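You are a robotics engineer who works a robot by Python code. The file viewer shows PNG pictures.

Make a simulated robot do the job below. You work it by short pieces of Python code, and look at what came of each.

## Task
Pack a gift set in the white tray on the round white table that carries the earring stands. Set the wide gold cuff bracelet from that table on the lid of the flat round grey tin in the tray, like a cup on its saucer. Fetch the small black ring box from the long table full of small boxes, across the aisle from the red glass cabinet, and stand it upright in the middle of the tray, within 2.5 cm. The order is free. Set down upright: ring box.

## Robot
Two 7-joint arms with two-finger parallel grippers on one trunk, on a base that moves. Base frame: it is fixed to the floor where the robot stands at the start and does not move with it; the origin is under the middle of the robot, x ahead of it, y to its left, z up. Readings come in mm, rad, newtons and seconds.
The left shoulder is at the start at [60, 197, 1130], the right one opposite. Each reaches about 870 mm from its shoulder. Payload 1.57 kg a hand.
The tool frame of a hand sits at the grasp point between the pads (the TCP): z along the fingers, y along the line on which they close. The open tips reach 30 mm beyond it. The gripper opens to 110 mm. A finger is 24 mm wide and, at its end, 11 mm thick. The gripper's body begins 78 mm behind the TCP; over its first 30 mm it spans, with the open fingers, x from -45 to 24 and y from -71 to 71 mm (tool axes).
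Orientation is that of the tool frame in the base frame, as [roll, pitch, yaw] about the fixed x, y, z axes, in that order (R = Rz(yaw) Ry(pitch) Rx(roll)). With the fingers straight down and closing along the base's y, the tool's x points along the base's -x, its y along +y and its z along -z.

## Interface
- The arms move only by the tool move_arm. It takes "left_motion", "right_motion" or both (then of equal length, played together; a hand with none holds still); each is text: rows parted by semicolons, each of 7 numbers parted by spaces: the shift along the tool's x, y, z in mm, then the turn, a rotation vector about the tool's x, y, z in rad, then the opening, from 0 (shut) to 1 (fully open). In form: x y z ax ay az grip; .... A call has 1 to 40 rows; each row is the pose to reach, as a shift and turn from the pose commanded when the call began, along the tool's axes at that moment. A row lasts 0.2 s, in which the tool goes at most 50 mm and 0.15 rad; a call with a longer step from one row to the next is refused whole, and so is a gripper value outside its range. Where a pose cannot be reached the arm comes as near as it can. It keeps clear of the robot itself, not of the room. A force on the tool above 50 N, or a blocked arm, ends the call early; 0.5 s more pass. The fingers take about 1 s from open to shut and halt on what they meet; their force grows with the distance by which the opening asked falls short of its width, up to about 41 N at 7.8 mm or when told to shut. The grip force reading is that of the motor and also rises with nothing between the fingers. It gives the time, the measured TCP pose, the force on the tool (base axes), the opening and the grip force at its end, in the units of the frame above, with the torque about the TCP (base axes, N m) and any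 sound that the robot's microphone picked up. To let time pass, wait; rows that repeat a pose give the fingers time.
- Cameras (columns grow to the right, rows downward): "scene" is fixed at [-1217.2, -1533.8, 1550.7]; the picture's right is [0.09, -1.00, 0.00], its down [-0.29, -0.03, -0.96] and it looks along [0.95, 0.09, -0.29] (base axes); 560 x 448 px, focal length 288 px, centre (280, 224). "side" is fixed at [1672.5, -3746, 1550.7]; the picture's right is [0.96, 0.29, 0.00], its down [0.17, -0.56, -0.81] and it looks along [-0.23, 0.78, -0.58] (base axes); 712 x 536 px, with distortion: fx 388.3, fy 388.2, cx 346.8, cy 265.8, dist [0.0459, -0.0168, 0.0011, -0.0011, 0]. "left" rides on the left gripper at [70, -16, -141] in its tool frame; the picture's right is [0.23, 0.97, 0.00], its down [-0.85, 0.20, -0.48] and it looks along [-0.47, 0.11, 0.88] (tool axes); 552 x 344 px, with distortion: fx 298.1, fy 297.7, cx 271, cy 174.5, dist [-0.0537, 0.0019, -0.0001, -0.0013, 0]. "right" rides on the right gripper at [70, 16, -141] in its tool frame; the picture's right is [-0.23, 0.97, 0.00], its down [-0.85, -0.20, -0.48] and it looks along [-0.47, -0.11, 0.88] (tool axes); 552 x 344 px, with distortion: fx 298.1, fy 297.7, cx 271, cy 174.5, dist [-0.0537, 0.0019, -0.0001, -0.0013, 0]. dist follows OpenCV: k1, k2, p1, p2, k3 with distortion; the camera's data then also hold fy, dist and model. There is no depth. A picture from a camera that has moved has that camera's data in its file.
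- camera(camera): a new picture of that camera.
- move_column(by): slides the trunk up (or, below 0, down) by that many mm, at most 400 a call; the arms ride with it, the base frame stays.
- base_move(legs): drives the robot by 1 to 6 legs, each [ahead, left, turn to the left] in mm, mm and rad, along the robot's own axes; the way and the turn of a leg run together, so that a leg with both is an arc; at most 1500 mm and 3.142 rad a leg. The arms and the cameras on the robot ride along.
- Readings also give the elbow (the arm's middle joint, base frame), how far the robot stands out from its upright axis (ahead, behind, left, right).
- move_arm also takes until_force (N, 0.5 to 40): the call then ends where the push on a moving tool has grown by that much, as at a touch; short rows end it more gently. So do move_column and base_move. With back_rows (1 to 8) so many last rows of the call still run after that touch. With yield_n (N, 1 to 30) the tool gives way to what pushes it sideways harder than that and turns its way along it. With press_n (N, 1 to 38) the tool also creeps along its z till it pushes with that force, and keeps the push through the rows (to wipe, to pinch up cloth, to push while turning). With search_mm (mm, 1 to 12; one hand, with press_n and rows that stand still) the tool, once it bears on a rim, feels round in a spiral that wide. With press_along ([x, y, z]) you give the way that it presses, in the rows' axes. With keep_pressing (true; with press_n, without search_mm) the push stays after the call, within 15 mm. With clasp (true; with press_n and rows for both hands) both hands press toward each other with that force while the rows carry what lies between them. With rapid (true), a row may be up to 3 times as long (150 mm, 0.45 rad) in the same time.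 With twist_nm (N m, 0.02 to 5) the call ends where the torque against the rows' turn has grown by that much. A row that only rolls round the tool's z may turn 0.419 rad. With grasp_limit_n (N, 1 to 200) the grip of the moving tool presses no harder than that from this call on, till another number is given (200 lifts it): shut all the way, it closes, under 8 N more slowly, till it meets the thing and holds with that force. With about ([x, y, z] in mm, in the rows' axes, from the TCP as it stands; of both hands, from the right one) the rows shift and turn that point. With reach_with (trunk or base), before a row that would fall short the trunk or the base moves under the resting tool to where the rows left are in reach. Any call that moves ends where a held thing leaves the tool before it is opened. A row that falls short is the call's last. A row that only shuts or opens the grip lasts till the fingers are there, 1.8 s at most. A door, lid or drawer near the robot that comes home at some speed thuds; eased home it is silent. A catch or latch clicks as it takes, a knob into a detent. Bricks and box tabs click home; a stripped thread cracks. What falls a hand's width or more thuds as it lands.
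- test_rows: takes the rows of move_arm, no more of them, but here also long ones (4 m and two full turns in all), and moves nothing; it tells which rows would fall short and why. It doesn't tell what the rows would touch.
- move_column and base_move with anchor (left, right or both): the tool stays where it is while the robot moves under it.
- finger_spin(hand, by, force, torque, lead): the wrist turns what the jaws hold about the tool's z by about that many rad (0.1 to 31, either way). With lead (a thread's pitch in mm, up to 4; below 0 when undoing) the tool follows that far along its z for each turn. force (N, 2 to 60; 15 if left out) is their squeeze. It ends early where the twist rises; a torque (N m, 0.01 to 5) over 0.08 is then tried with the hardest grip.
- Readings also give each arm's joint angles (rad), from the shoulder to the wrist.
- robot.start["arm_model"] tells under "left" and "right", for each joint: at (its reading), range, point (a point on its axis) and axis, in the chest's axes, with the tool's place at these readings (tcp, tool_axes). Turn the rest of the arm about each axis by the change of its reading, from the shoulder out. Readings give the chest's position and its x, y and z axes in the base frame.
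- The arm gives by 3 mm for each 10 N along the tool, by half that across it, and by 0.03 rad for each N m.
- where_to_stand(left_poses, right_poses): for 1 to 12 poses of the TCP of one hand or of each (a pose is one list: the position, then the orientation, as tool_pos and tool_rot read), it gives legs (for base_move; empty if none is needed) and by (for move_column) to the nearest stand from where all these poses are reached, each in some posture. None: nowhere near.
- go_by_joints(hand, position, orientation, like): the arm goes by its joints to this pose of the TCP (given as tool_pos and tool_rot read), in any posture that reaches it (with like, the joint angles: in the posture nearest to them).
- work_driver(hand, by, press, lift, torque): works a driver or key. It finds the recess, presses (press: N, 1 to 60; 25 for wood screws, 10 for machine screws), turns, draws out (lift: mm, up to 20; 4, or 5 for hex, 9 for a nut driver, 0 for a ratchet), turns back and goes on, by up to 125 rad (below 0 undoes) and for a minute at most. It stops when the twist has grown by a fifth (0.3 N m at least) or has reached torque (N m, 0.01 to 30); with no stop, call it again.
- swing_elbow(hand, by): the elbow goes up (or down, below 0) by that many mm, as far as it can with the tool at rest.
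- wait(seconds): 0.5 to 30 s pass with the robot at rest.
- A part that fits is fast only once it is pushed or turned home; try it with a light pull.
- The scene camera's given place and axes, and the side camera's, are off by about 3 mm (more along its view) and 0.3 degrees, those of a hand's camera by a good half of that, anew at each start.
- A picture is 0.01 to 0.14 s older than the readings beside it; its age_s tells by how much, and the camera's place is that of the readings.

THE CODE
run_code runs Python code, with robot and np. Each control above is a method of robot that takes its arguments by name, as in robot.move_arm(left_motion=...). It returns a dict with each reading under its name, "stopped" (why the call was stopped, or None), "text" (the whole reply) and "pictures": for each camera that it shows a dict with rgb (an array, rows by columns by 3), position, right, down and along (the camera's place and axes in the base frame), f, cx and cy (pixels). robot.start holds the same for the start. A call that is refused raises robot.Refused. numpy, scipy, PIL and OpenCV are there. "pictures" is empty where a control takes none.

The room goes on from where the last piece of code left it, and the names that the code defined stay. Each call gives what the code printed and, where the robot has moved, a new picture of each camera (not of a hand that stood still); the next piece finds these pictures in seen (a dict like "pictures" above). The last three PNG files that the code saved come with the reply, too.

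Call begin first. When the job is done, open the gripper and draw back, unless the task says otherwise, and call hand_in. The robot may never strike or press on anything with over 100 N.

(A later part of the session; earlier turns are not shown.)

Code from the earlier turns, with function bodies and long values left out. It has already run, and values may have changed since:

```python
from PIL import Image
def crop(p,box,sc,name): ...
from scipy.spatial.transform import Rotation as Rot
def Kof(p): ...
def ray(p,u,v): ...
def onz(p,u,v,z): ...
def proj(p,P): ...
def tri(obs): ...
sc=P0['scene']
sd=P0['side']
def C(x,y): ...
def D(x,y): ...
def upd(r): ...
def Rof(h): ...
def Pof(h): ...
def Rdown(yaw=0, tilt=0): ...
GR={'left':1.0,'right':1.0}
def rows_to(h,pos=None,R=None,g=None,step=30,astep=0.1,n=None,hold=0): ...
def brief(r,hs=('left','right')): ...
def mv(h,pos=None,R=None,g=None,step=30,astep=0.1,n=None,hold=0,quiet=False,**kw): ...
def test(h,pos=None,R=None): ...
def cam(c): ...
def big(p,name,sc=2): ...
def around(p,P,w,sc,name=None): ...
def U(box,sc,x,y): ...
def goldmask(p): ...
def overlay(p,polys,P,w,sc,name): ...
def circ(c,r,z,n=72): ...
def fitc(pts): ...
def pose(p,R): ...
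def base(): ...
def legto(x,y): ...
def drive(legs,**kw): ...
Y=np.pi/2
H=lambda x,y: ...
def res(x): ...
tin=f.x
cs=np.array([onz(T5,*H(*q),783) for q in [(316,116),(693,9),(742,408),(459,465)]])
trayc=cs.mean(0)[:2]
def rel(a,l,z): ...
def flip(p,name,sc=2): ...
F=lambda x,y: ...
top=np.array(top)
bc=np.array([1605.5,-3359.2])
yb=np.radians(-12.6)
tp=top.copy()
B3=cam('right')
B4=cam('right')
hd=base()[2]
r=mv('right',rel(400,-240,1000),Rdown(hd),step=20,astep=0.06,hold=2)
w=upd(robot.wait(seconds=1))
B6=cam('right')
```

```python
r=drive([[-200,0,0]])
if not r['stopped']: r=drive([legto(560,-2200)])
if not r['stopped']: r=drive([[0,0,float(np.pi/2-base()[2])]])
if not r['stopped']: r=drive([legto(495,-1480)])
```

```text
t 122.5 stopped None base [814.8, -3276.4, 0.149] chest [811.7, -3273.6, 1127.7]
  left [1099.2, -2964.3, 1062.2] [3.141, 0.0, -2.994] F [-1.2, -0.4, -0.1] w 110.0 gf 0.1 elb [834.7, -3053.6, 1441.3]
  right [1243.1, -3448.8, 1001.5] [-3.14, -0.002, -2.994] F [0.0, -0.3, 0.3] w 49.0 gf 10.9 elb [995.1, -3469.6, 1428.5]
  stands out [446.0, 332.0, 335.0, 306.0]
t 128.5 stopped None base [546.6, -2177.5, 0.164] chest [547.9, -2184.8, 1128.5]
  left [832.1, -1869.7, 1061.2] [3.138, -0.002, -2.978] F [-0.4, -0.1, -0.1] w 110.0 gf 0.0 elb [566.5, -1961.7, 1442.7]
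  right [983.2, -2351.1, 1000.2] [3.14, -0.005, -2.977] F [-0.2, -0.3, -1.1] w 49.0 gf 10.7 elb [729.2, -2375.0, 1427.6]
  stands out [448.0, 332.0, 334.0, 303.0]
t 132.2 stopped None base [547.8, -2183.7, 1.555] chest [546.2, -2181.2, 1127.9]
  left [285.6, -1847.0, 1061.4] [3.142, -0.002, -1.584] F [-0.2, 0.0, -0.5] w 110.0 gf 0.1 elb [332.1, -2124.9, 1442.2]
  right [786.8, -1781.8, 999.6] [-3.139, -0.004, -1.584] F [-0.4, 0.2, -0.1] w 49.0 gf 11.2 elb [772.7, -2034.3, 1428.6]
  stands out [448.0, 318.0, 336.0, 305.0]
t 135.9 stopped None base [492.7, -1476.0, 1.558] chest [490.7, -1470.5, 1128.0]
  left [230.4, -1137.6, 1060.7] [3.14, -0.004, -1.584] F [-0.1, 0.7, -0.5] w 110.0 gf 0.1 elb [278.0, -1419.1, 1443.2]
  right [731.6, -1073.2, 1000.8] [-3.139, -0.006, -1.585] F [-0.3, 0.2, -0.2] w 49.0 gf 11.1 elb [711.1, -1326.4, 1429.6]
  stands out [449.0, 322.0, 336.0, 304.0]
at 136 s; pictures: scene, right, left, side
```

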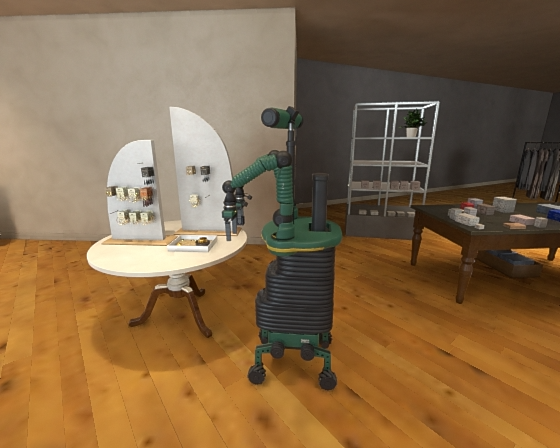

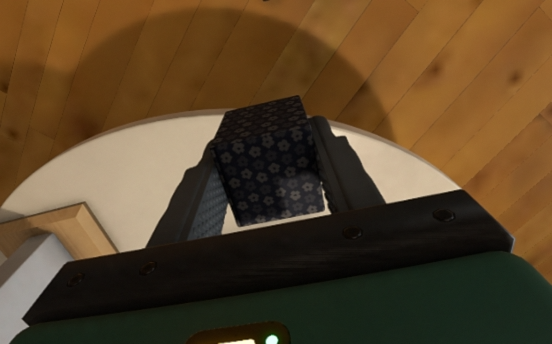

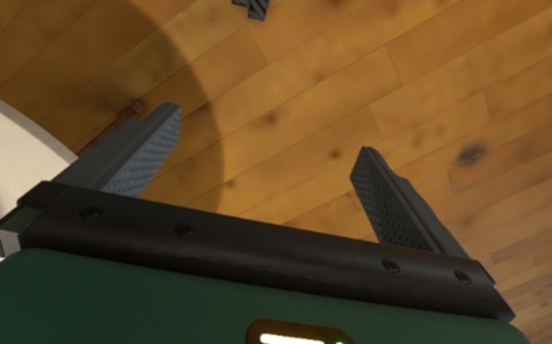

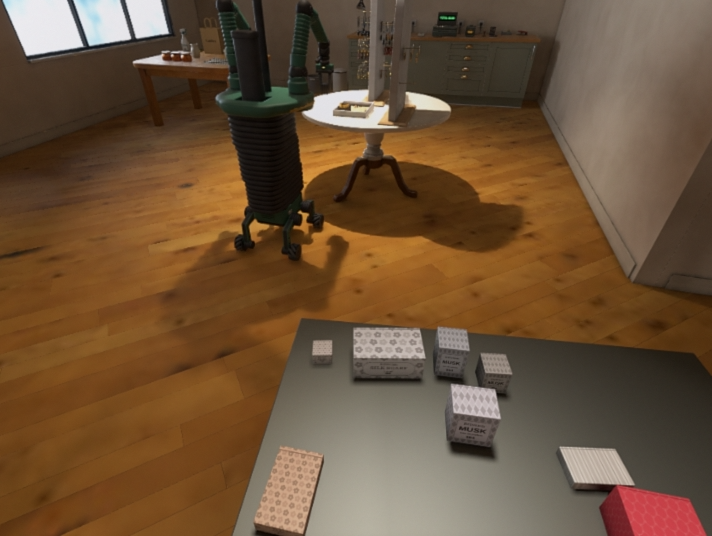

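```python
r=drive([legto(495,-1285)])
Yt=np.radians(91.2)
if not r['stopped']:
    mv('right',[822,-745,1020],Rdown(Yt),step=20,hold=2)
    T6=cam('right')
    overlay(T6,[cs,circ(tin,tin[3],tin[2]),circ(tin,34,tin[2]+21.5)],[*trayc,783],160,3,'a.png')
```

```text
t 138.1 stopped None base [490.9, -1282.1, 1.565] chest [493.6, -1282.4, 1127.3]
  left [232.0, -949.4, 1061.8] [3.14, -0.001, -1.582] F [0.6, -0.7, 0.7] w 110.0 gf 0.1 elb [279.5, -1224.7, 1442.6]
  right [732.8, -883.6, 1000.8] [-3.14, -0.002, -1.582] F [0.1, 0.2, -0.1] w 49.0 gf 10.8 elb [716.4, -1136.7, 1429.6]
  stands out [447.0, 324.0, 335.0, 304.0]
t 141.4 stopped None base [490.9, -1282.4, 1.565] chest [494.3, -1280.4, 1128.8]
  right [822.8, -743.7, 1020.0] [-3.138, -0.005, -1.552] F [0.2, -0.3, -0.2] w 49.0 gf 10.4 elb [761.9, -1031.2, 1367.2]
a.png (122, -26, 442, 293) 3
at 141 s; pictures: scene, right, left, side, a.png
```

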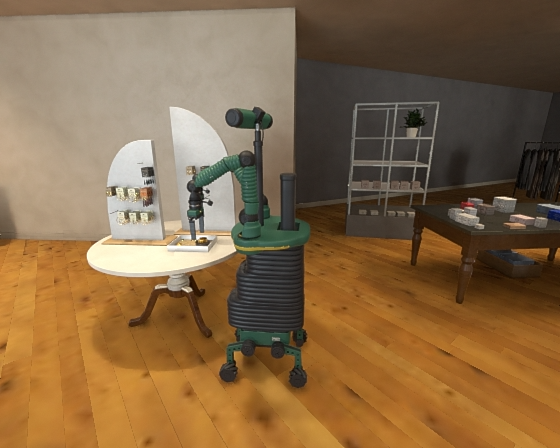

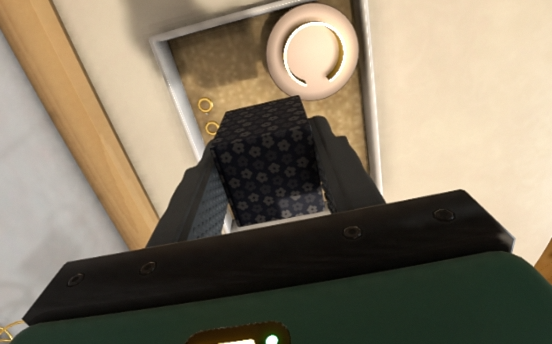

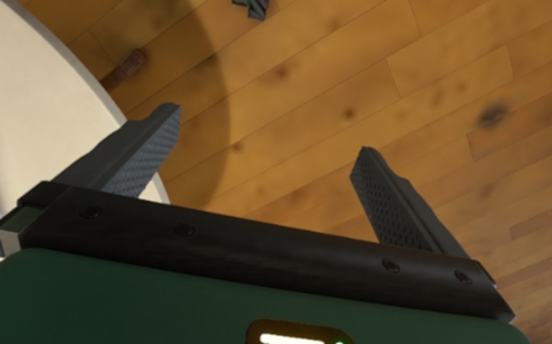

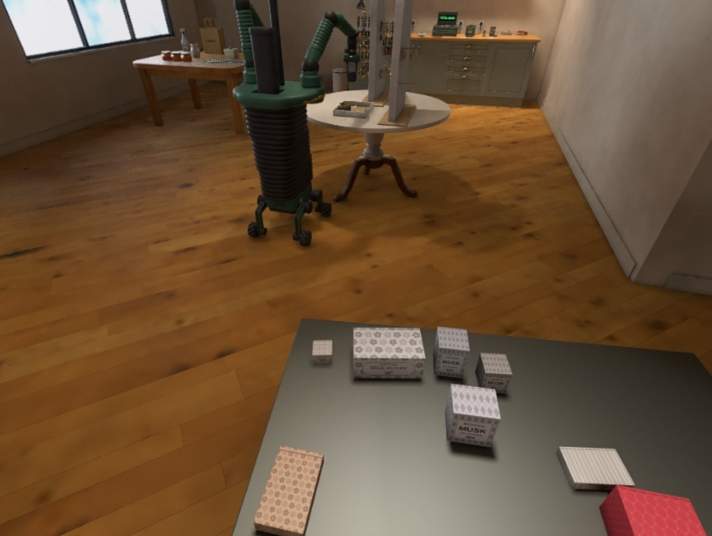

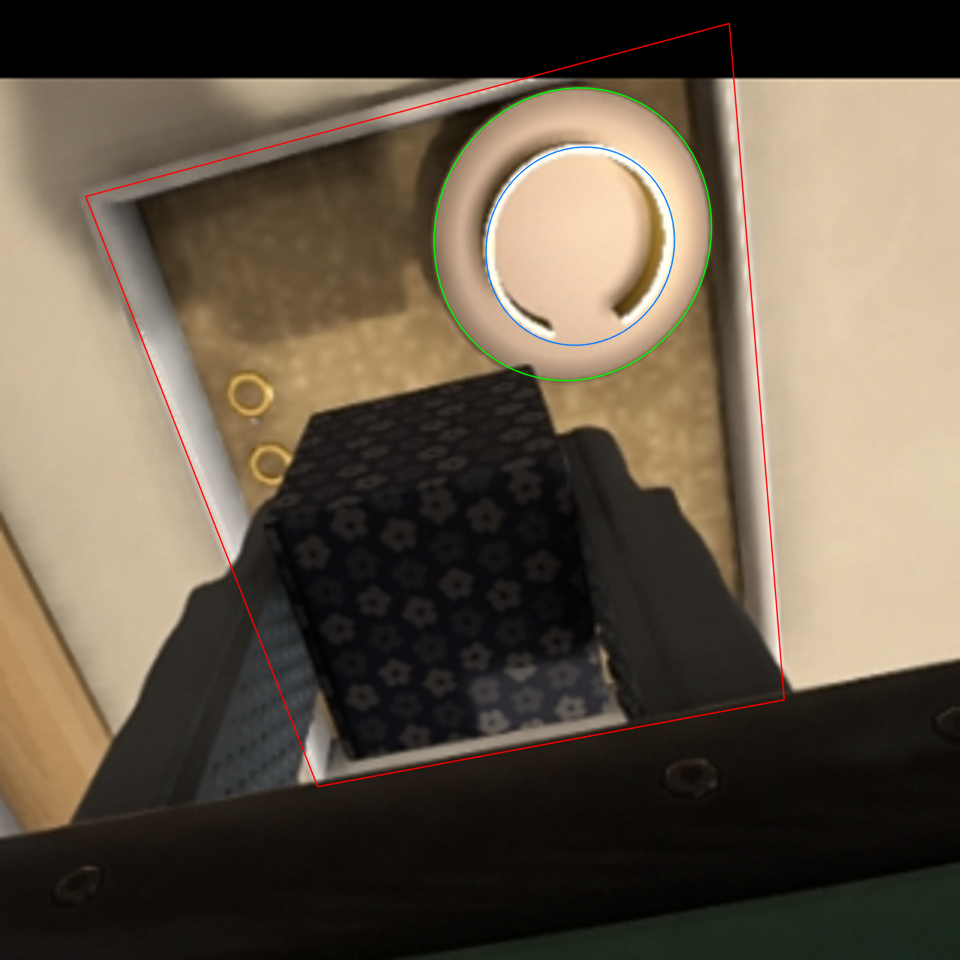

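```python
r=mv('right',[*trayc,920],Rdown(Yt),step=20,hold=1)
r=mv('right',[*trayc,815],Rdown(Yt),step=12,hold=2,until_force=5)
T7=cam('right');big(T7,'a.png')
```

```text
t 143.5 stopped None base [490.9, -1282.3, 1.565] chest [494.3, -1280.6, 1128.8]
  right [821.3, -670.8, 921.7] [3.137, 0.004, -1.542] F [-1.2, 0.7, 0.6] w 49.0 gf 10.8 elb [771.2, -959.5, 1275.6]
t 148.3 stopped None base [490.9, -1282.4, 1.565] chest [494.3, -1280.2, 1128.8]
  right [821.9, -673.3, 815.6] [3.137, 0.003, -1.551] F [-0.4, 0.7, -0.4] w 49.0 gf 11.2 elb [776.7, -936.4, 1221.1]
at 148 s; pictures: scene, right, side, a.png
```

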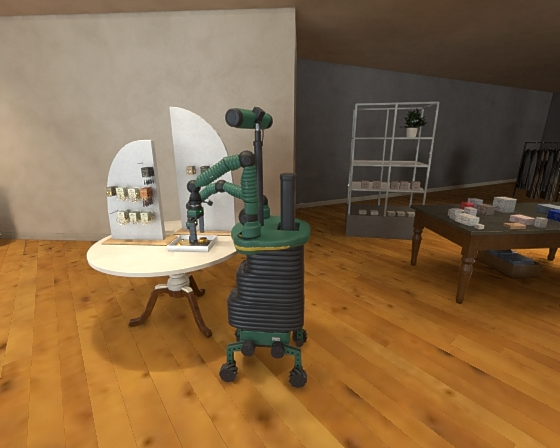

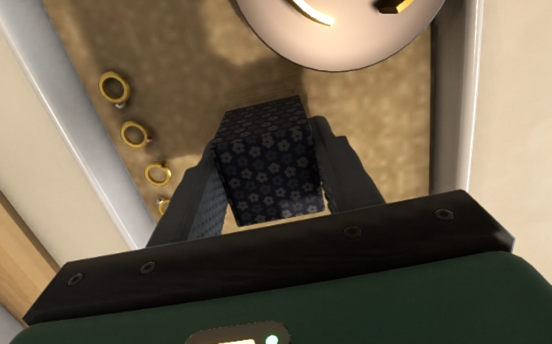

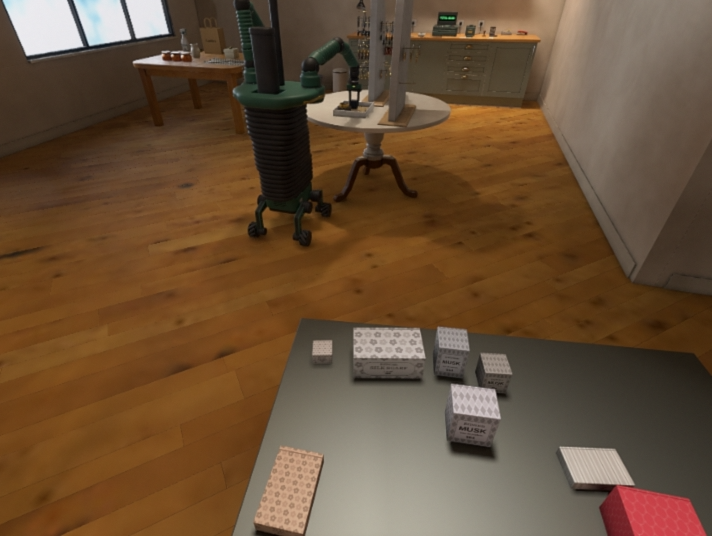

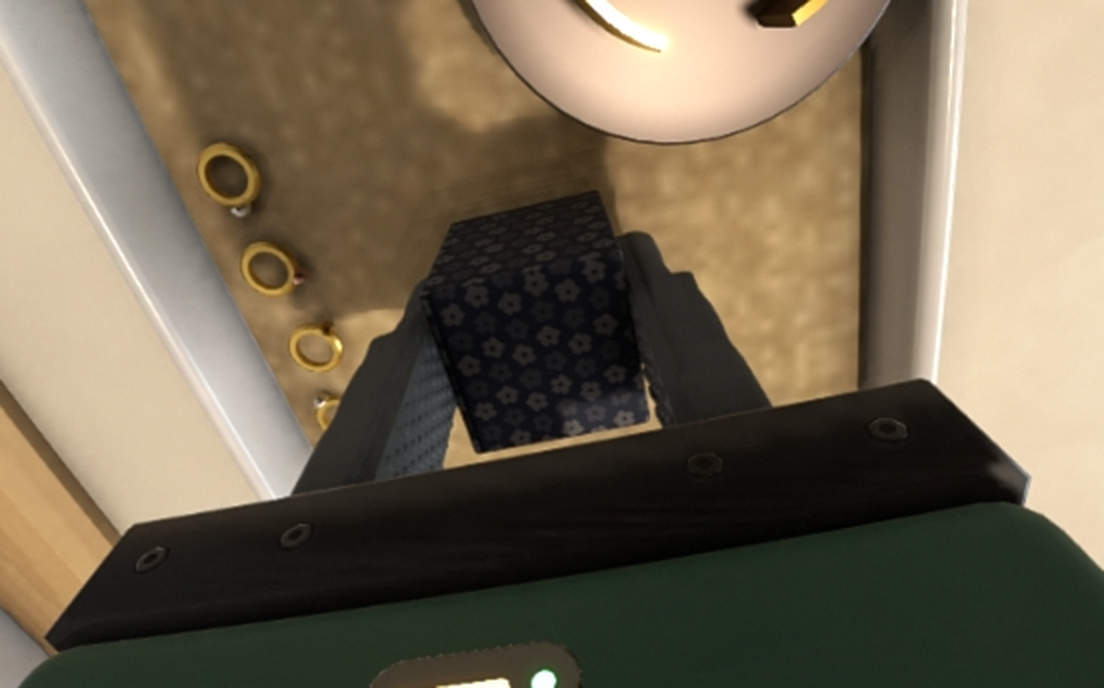

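```python
r=mv('right',[*trayc,786],Rdown(Yt),step=1.5,until_force=2.5)
w=upd(robot.wait(seconds=0.5));brief(w,('right',))
T8=cam('right');big(T8,'a.png')
```

```text
t 151.5 stopped stopped in row 13 (right hand): the force on the tool changed by as much as was asked; the commanded pose now lies on the row's line, as far along as the tool got base [490.9, -1282.4, 1.565] chest [494.3, -1280.1, 1128.8]
  right [823.1, -670.3, 798.1] [-3.138, 0.003, -1.552] F [-0.7, 0.2, -0.4] w 49.0 gf 10.8 elb [775.4, -934.7, 1205.9]
t 152.0 stopped None base [490.9, -1282.4, 1.565] chest [494.3, -1280.1, 1128.8]
  right [823.2, -670.2, 798.1] [-3.136, 0.003, -1.552] F [1.1, -0.2, -0.4] w 49.0 gf 11.0 elb [775.4, -934.7, 1205.9]
at 152 s; pictures: scene, right, side, a.png
```

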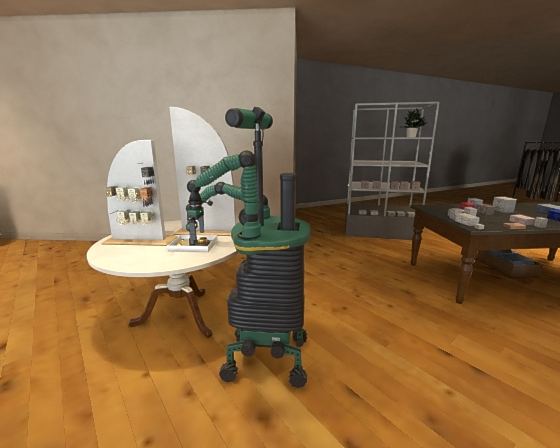

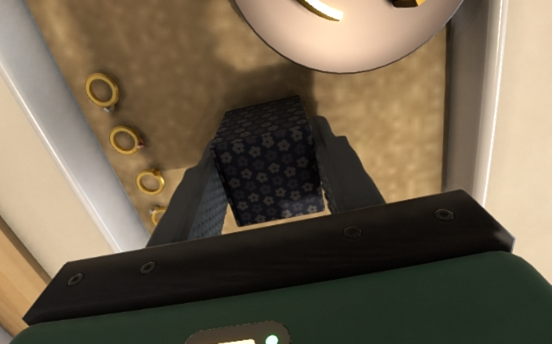

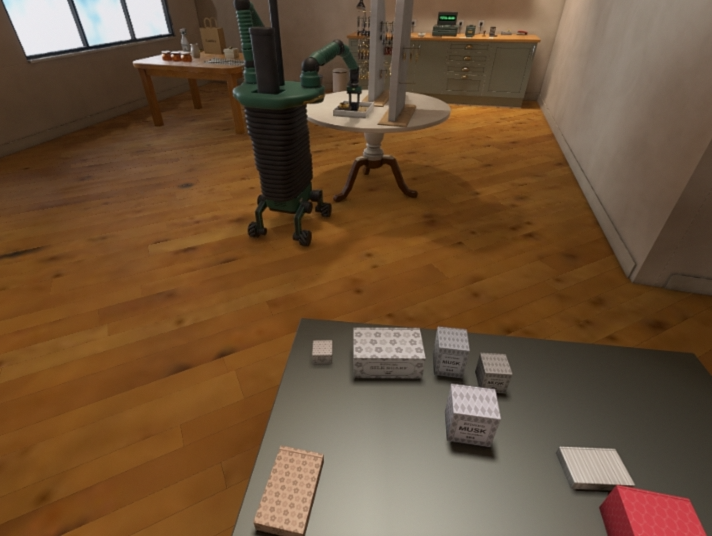

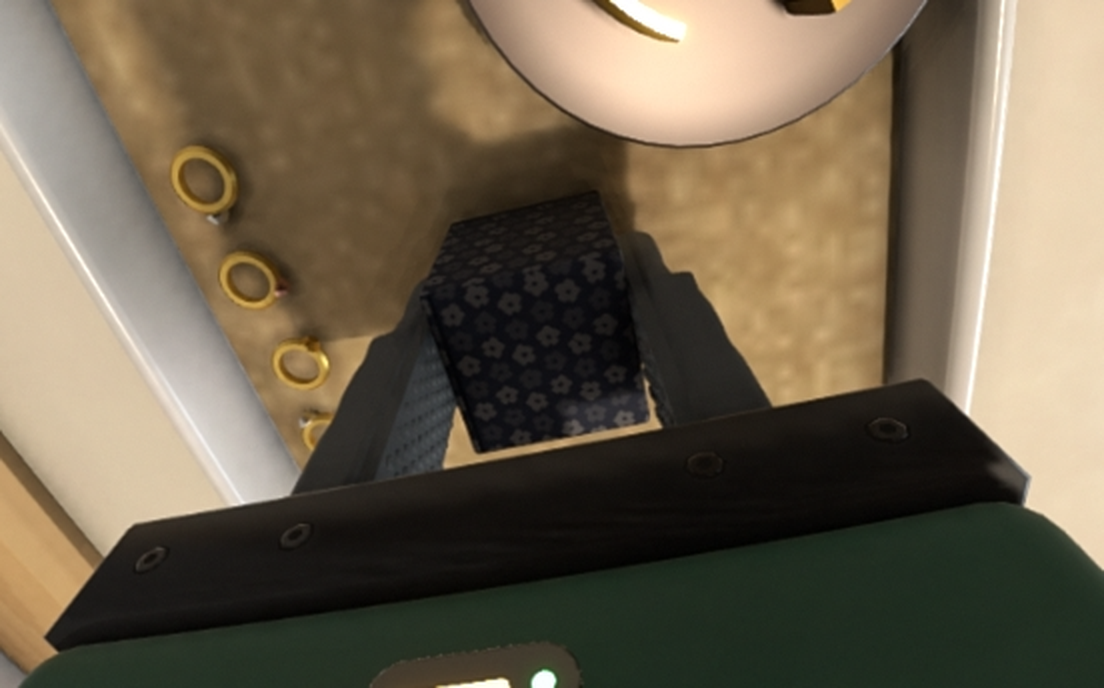

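```python
r=mv('right',Pof('right')+[0,0,-5],None,step=0.7,until_force=3.5)
w=upd(robot.wait(seconds=0.5));brief(w,('right',))
```

```text
t 153.3 stopped stopped in row 4 (right hand): the force on the tool changed by as much as was asked; the commanded pose now lies on the row's line, as far along as the tool got base [490.9, -1282.4, 1.565] chest [494.3, -1280.3, 1128.8]
  right [822.4, -671.4, 797.5] [-3.138, 0.003, -1.552] F [0.0, -0.1, -0.3] w 49.0 gf 10.9 elb [774.0, -933.5, 1205.6]
t 153.8 stopped None base [490.8, -1282.4, 1.565] chest [494.3, -1280.1, 1128.8]
  right [822.5, -671.2, 797.6] [-3.136, 0.003, -1.552] F [0.2, 0.6, -0.4] w 49.0 gf 10.8 elb [774.0, -933.5, 1205.6]
at 154 s; pictures: scene, side
```

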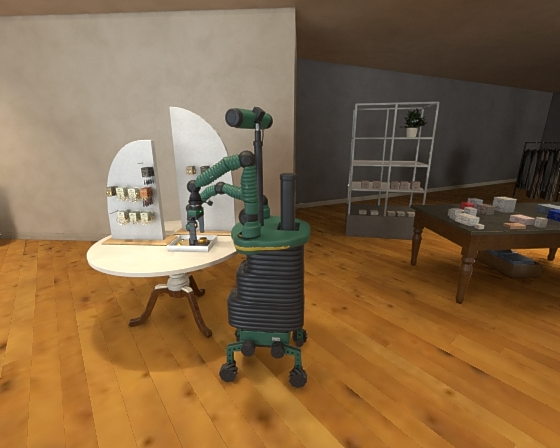

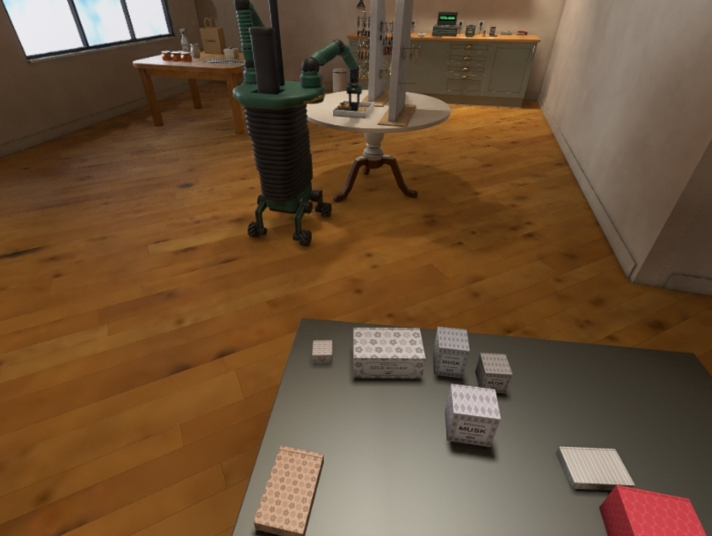

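```python
r=upd(robot.move_arm(right_motion='0 0 0 0 0 0 0.5;0 0 0 0 0 0 0.56;0 0 0 0 0 0 0.64;0 0 0 0 0 0 0.72;0 0 0 0 0 0 0.72'));GR['right']=0.72;brief(r,('right',))
if r['right_grip_width']>70:
    mv('right',Pof('right')+[0,0,85],Rdown(Yt),step=10)
    E1=cam('right');big(E1,'a.png')
    mv('right',[812,-765,1058],Rdown(Y),g=1.0,step=25,hold=3)
    E2=cam('right');big(E2,'b.png')
    sq=np.array([[-1,-1],[1,-1],[1,1],[-1,1]])*24.
    sq=np.c_[sq@Rot.from_euler('z',1.2,degrees=True).as_matrix()[:2,:2].T+trayc,np.full(4,811.)]
    overlay(E2,[cs,circ(tin,tin[3],tin[2]),circ(tin,34,tin[2]+21.5),sq],[*trayc,783],130,4,'c.png')
```

```text
t 155.1 stopped None base [490.9, -1282.4, 1.565] chest [494.3, -1280.2, 1128.8]
  right [822.4, -671.1, 797.0] [-3.137, -0.003, -1.553] F [0.0, 0.0, 0.4] w 79.2 gf 0.1 elb [774.8, -934.8, 1207.3]
t 157.3 stopped None base [490.9, -1282.4, 1.565] chest [494.2, -1280.4, 1128.8]
  right [821.8, -670.3, 882.9] [-3.137, -0.001, -1.553] F [-0.6, 0.4, -0.9] w 79.2 gf 0.0 elb [770.0, -948.6, 1257.1]
t 159.6 stopped None base [490.9, -1282.4, 1.565] chest [494.3, -1280.2, 1128.8]
  right [814.4, -765.4, 1058.0] [3.133, 0.001, -1.569] F [-0.5, 0.2, -0.4] w 110.0 gf 0.1 elb [747.9, -1060.8, 1388.4]
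c.png (149, 8, 409, 268) 4
at 160 s; pictures: scene, right, side, a.png, b.png, c.png
```

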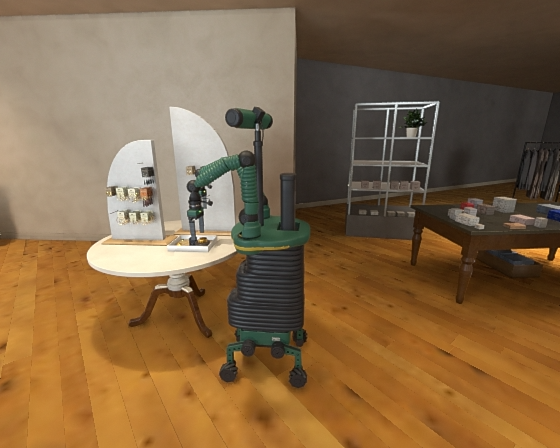

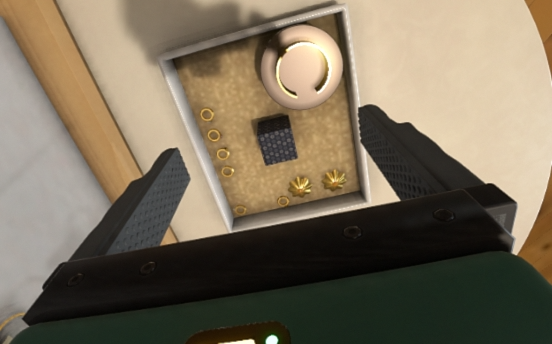

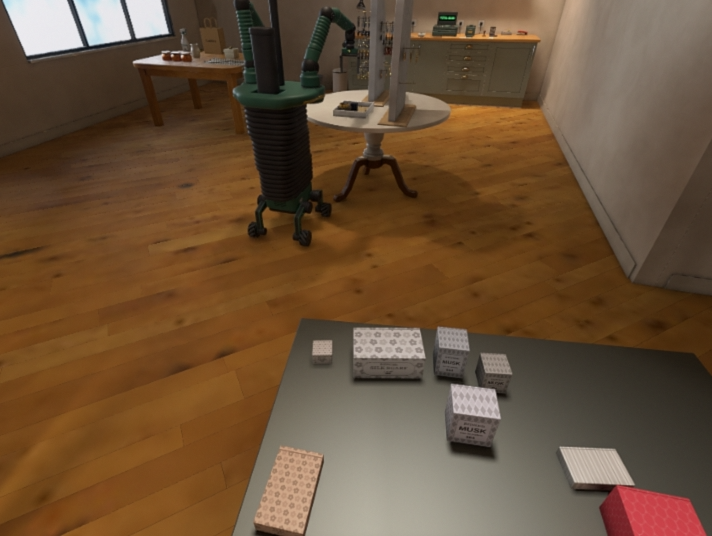

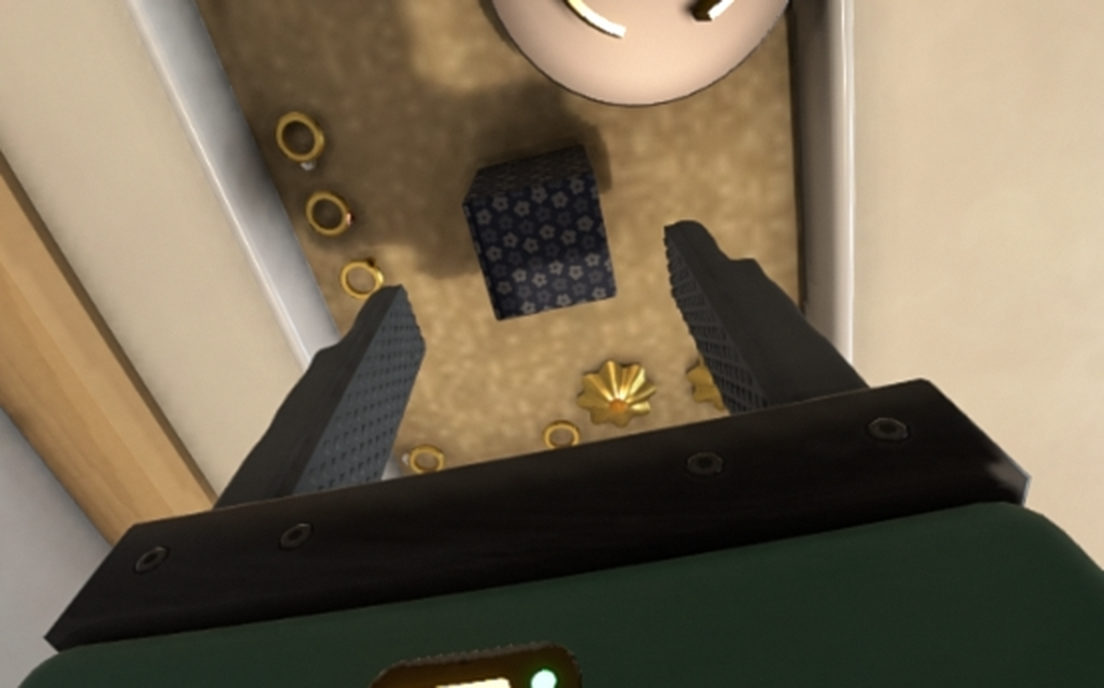

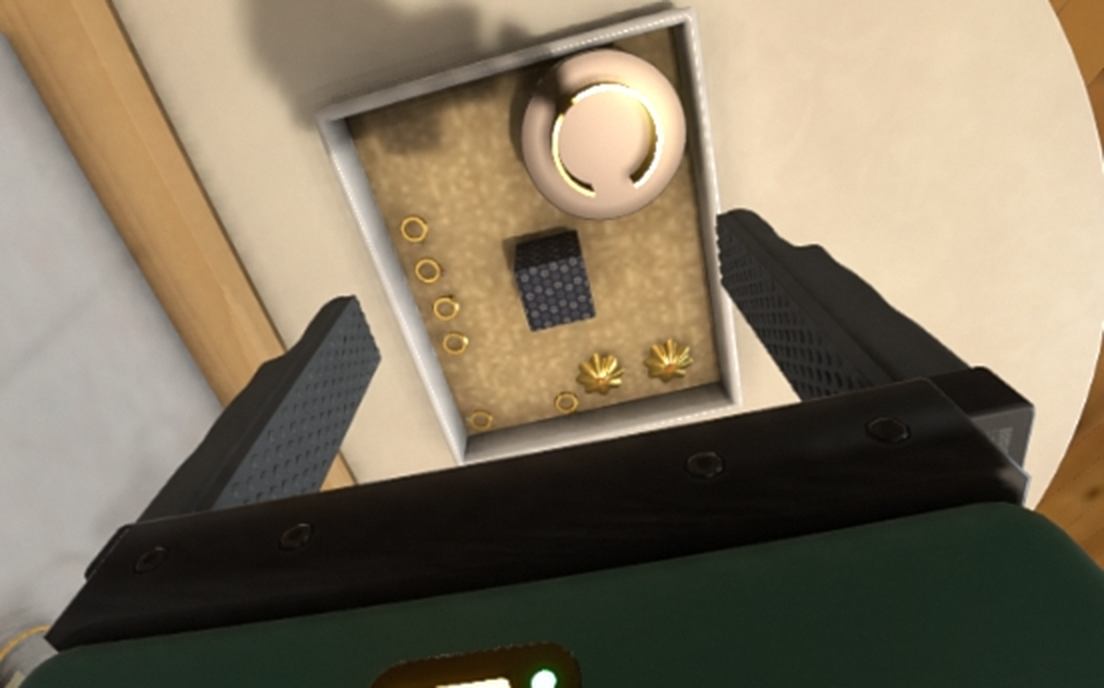

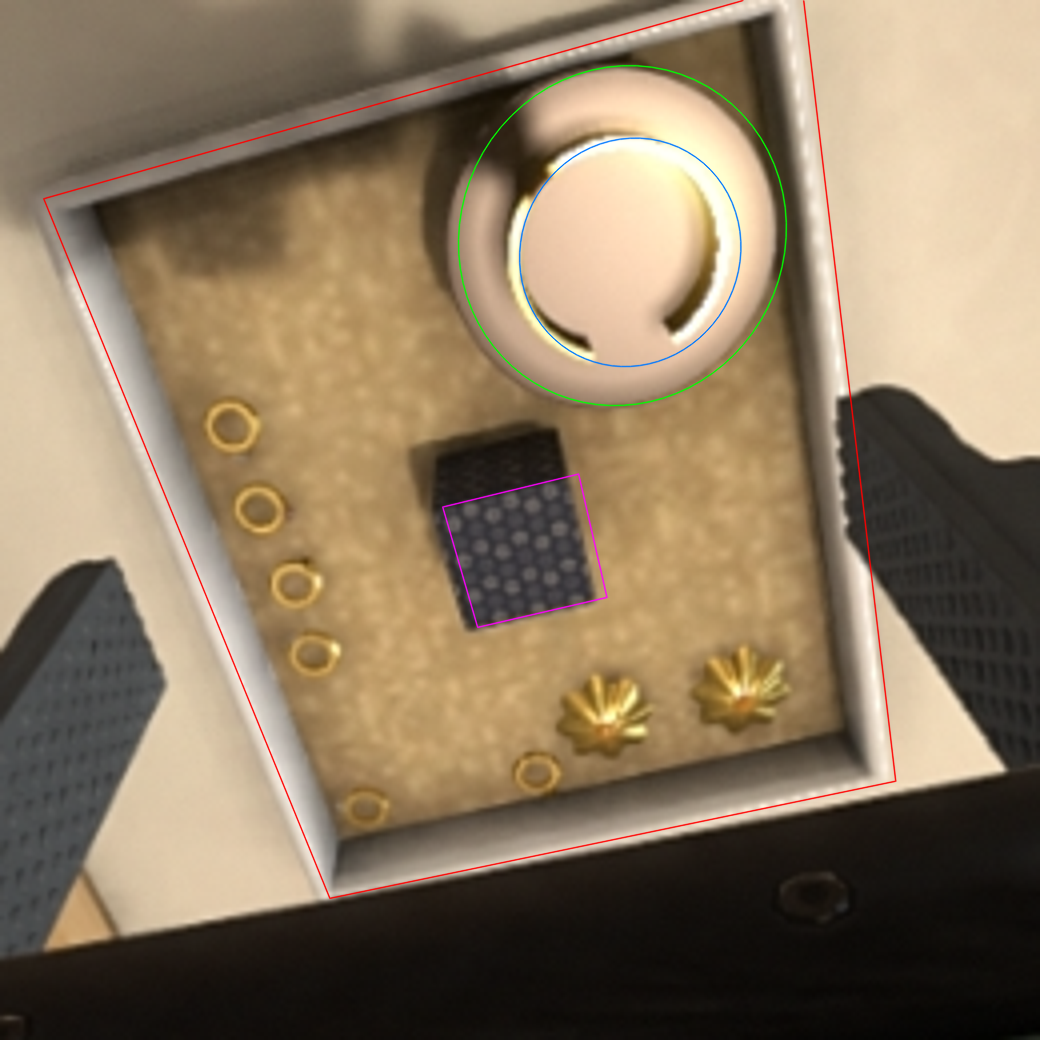

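```python
c2=np.array([onz(E2,*H(*q),783) for q in [(317,116),(693,9),(741,407),(459,465)]]).mean(0)
bx=np.array([onz(E2,*H(*q),811) for q in [(514,271),(582,254),(595,317),(531,331)]]).mean(0)
print('tray',c2,'box',bx,'offset',np.linalg.norm((c2-bx)[:2]))
mv('right',[720,-930,1060],Rdown(Y),step=25,hold=1)
r=drive([[-250,0,0]])
w=upd(robot.wait(seconds=3))
n1=cam('scene');n2=cam('side')
W=Image.new('RGB',(1200,1000))
for i,(p,b) in enumerate([(sc,(90,160,240,285)),(n1,(90,160,240,285)),(sd,(310,45,430,145)),(n2,(310,45,430,145))]):
    W.paste(Image.fromarray(p['rgb']).crop(b).resize((600,500),Image.BICUBIC),(600*(i%2),500*(i//2)))
W.save('a.png')
```

```text
tray [ 825.4 -671.4  783. ] box [ 826.3 -670.8  811. ] offset 1.1373323404475302
t 161.9 stopped None base [490.9, -1282.4, 1.565] chest [493.8, -1280.9, 1128.8]
  right [719.7, -928.0, 1059.9] [-3.14, -0.001, -1.569] F [-0.5, 0.3, 0.1] w 110.0 gf 0.1 elb [691.8, -1207.2, 1441.3]
t 164.2 stopped None base [490.8, -1530.1, 1.554] chest [490.2, -1531.8, 1129.1]
  left [231.1, -1197.1, 1062.7] [3.14, 0.001, -1.584] F [-0.2, 0.8, 0.2] w 110.0 gf 0.1 elb [277.3, -1474.4, 1439.8]
  right [718.0, -1179.4, 1058.9] [-3.141, 0.001, -1.573] F [-1.1, -0.1, -0.6] w 110.0 gf 0.0 elb [686.1, -1455.4, 1440.7]
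  stands out [400.0, 311.0, 335.0, 304.0]
at 167 s; pictures: scene, right, left, side, a.png
```

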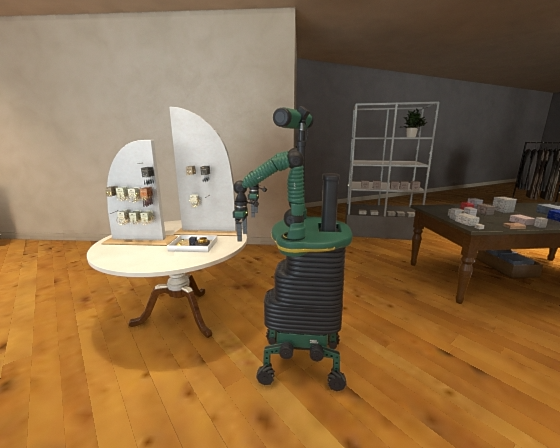

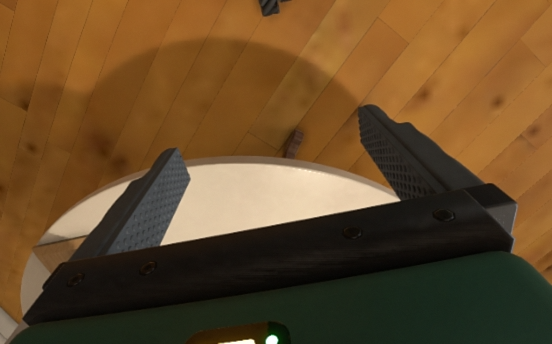

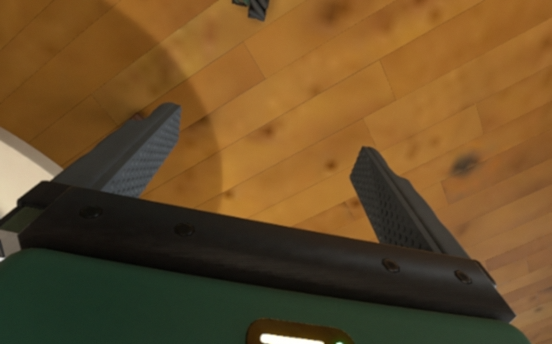

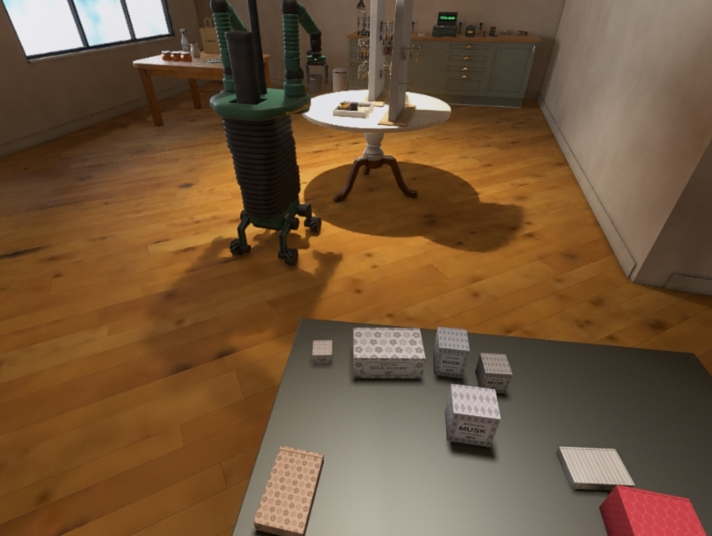

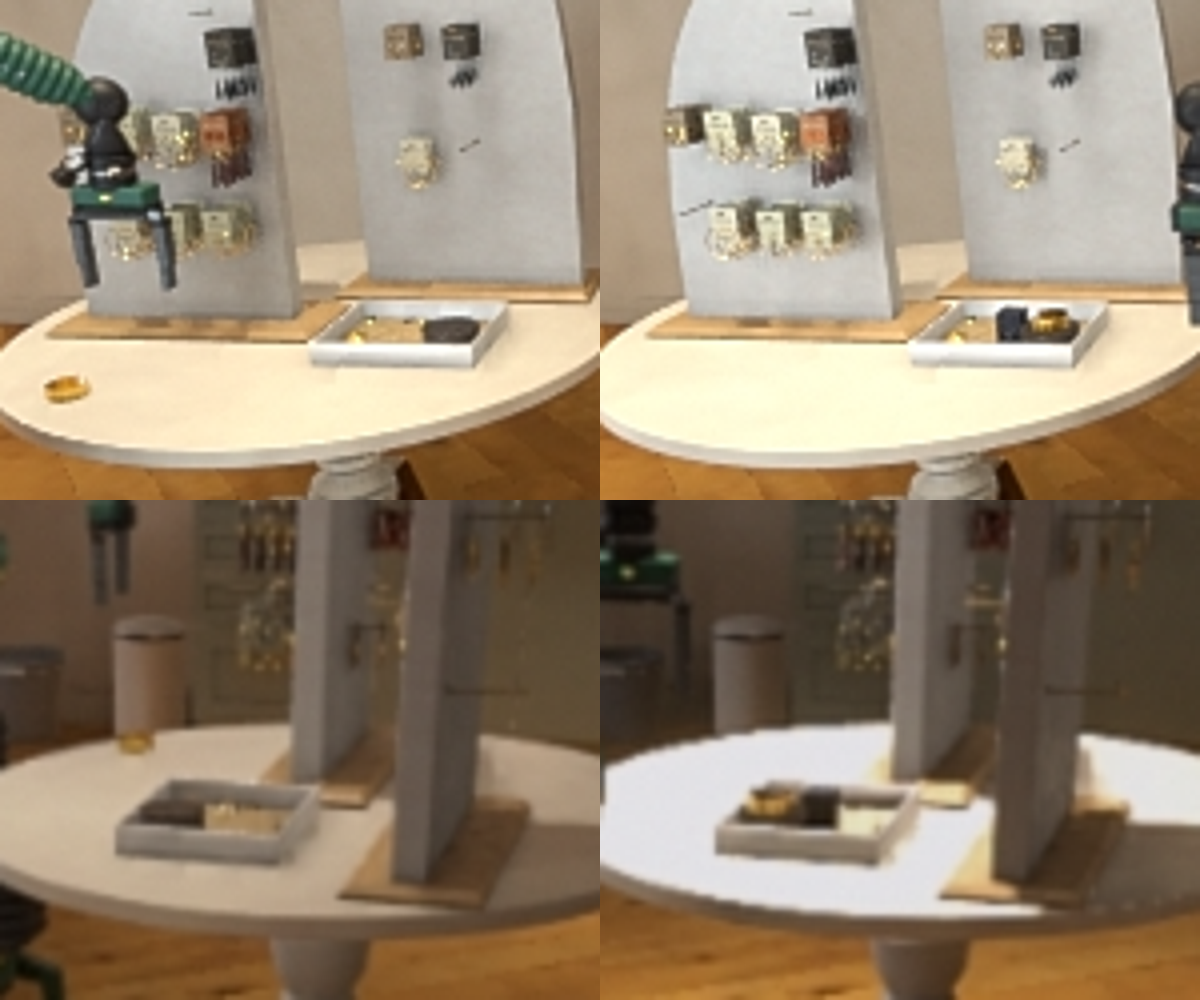

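Request:
hand_in()

```text
Handed in.
```

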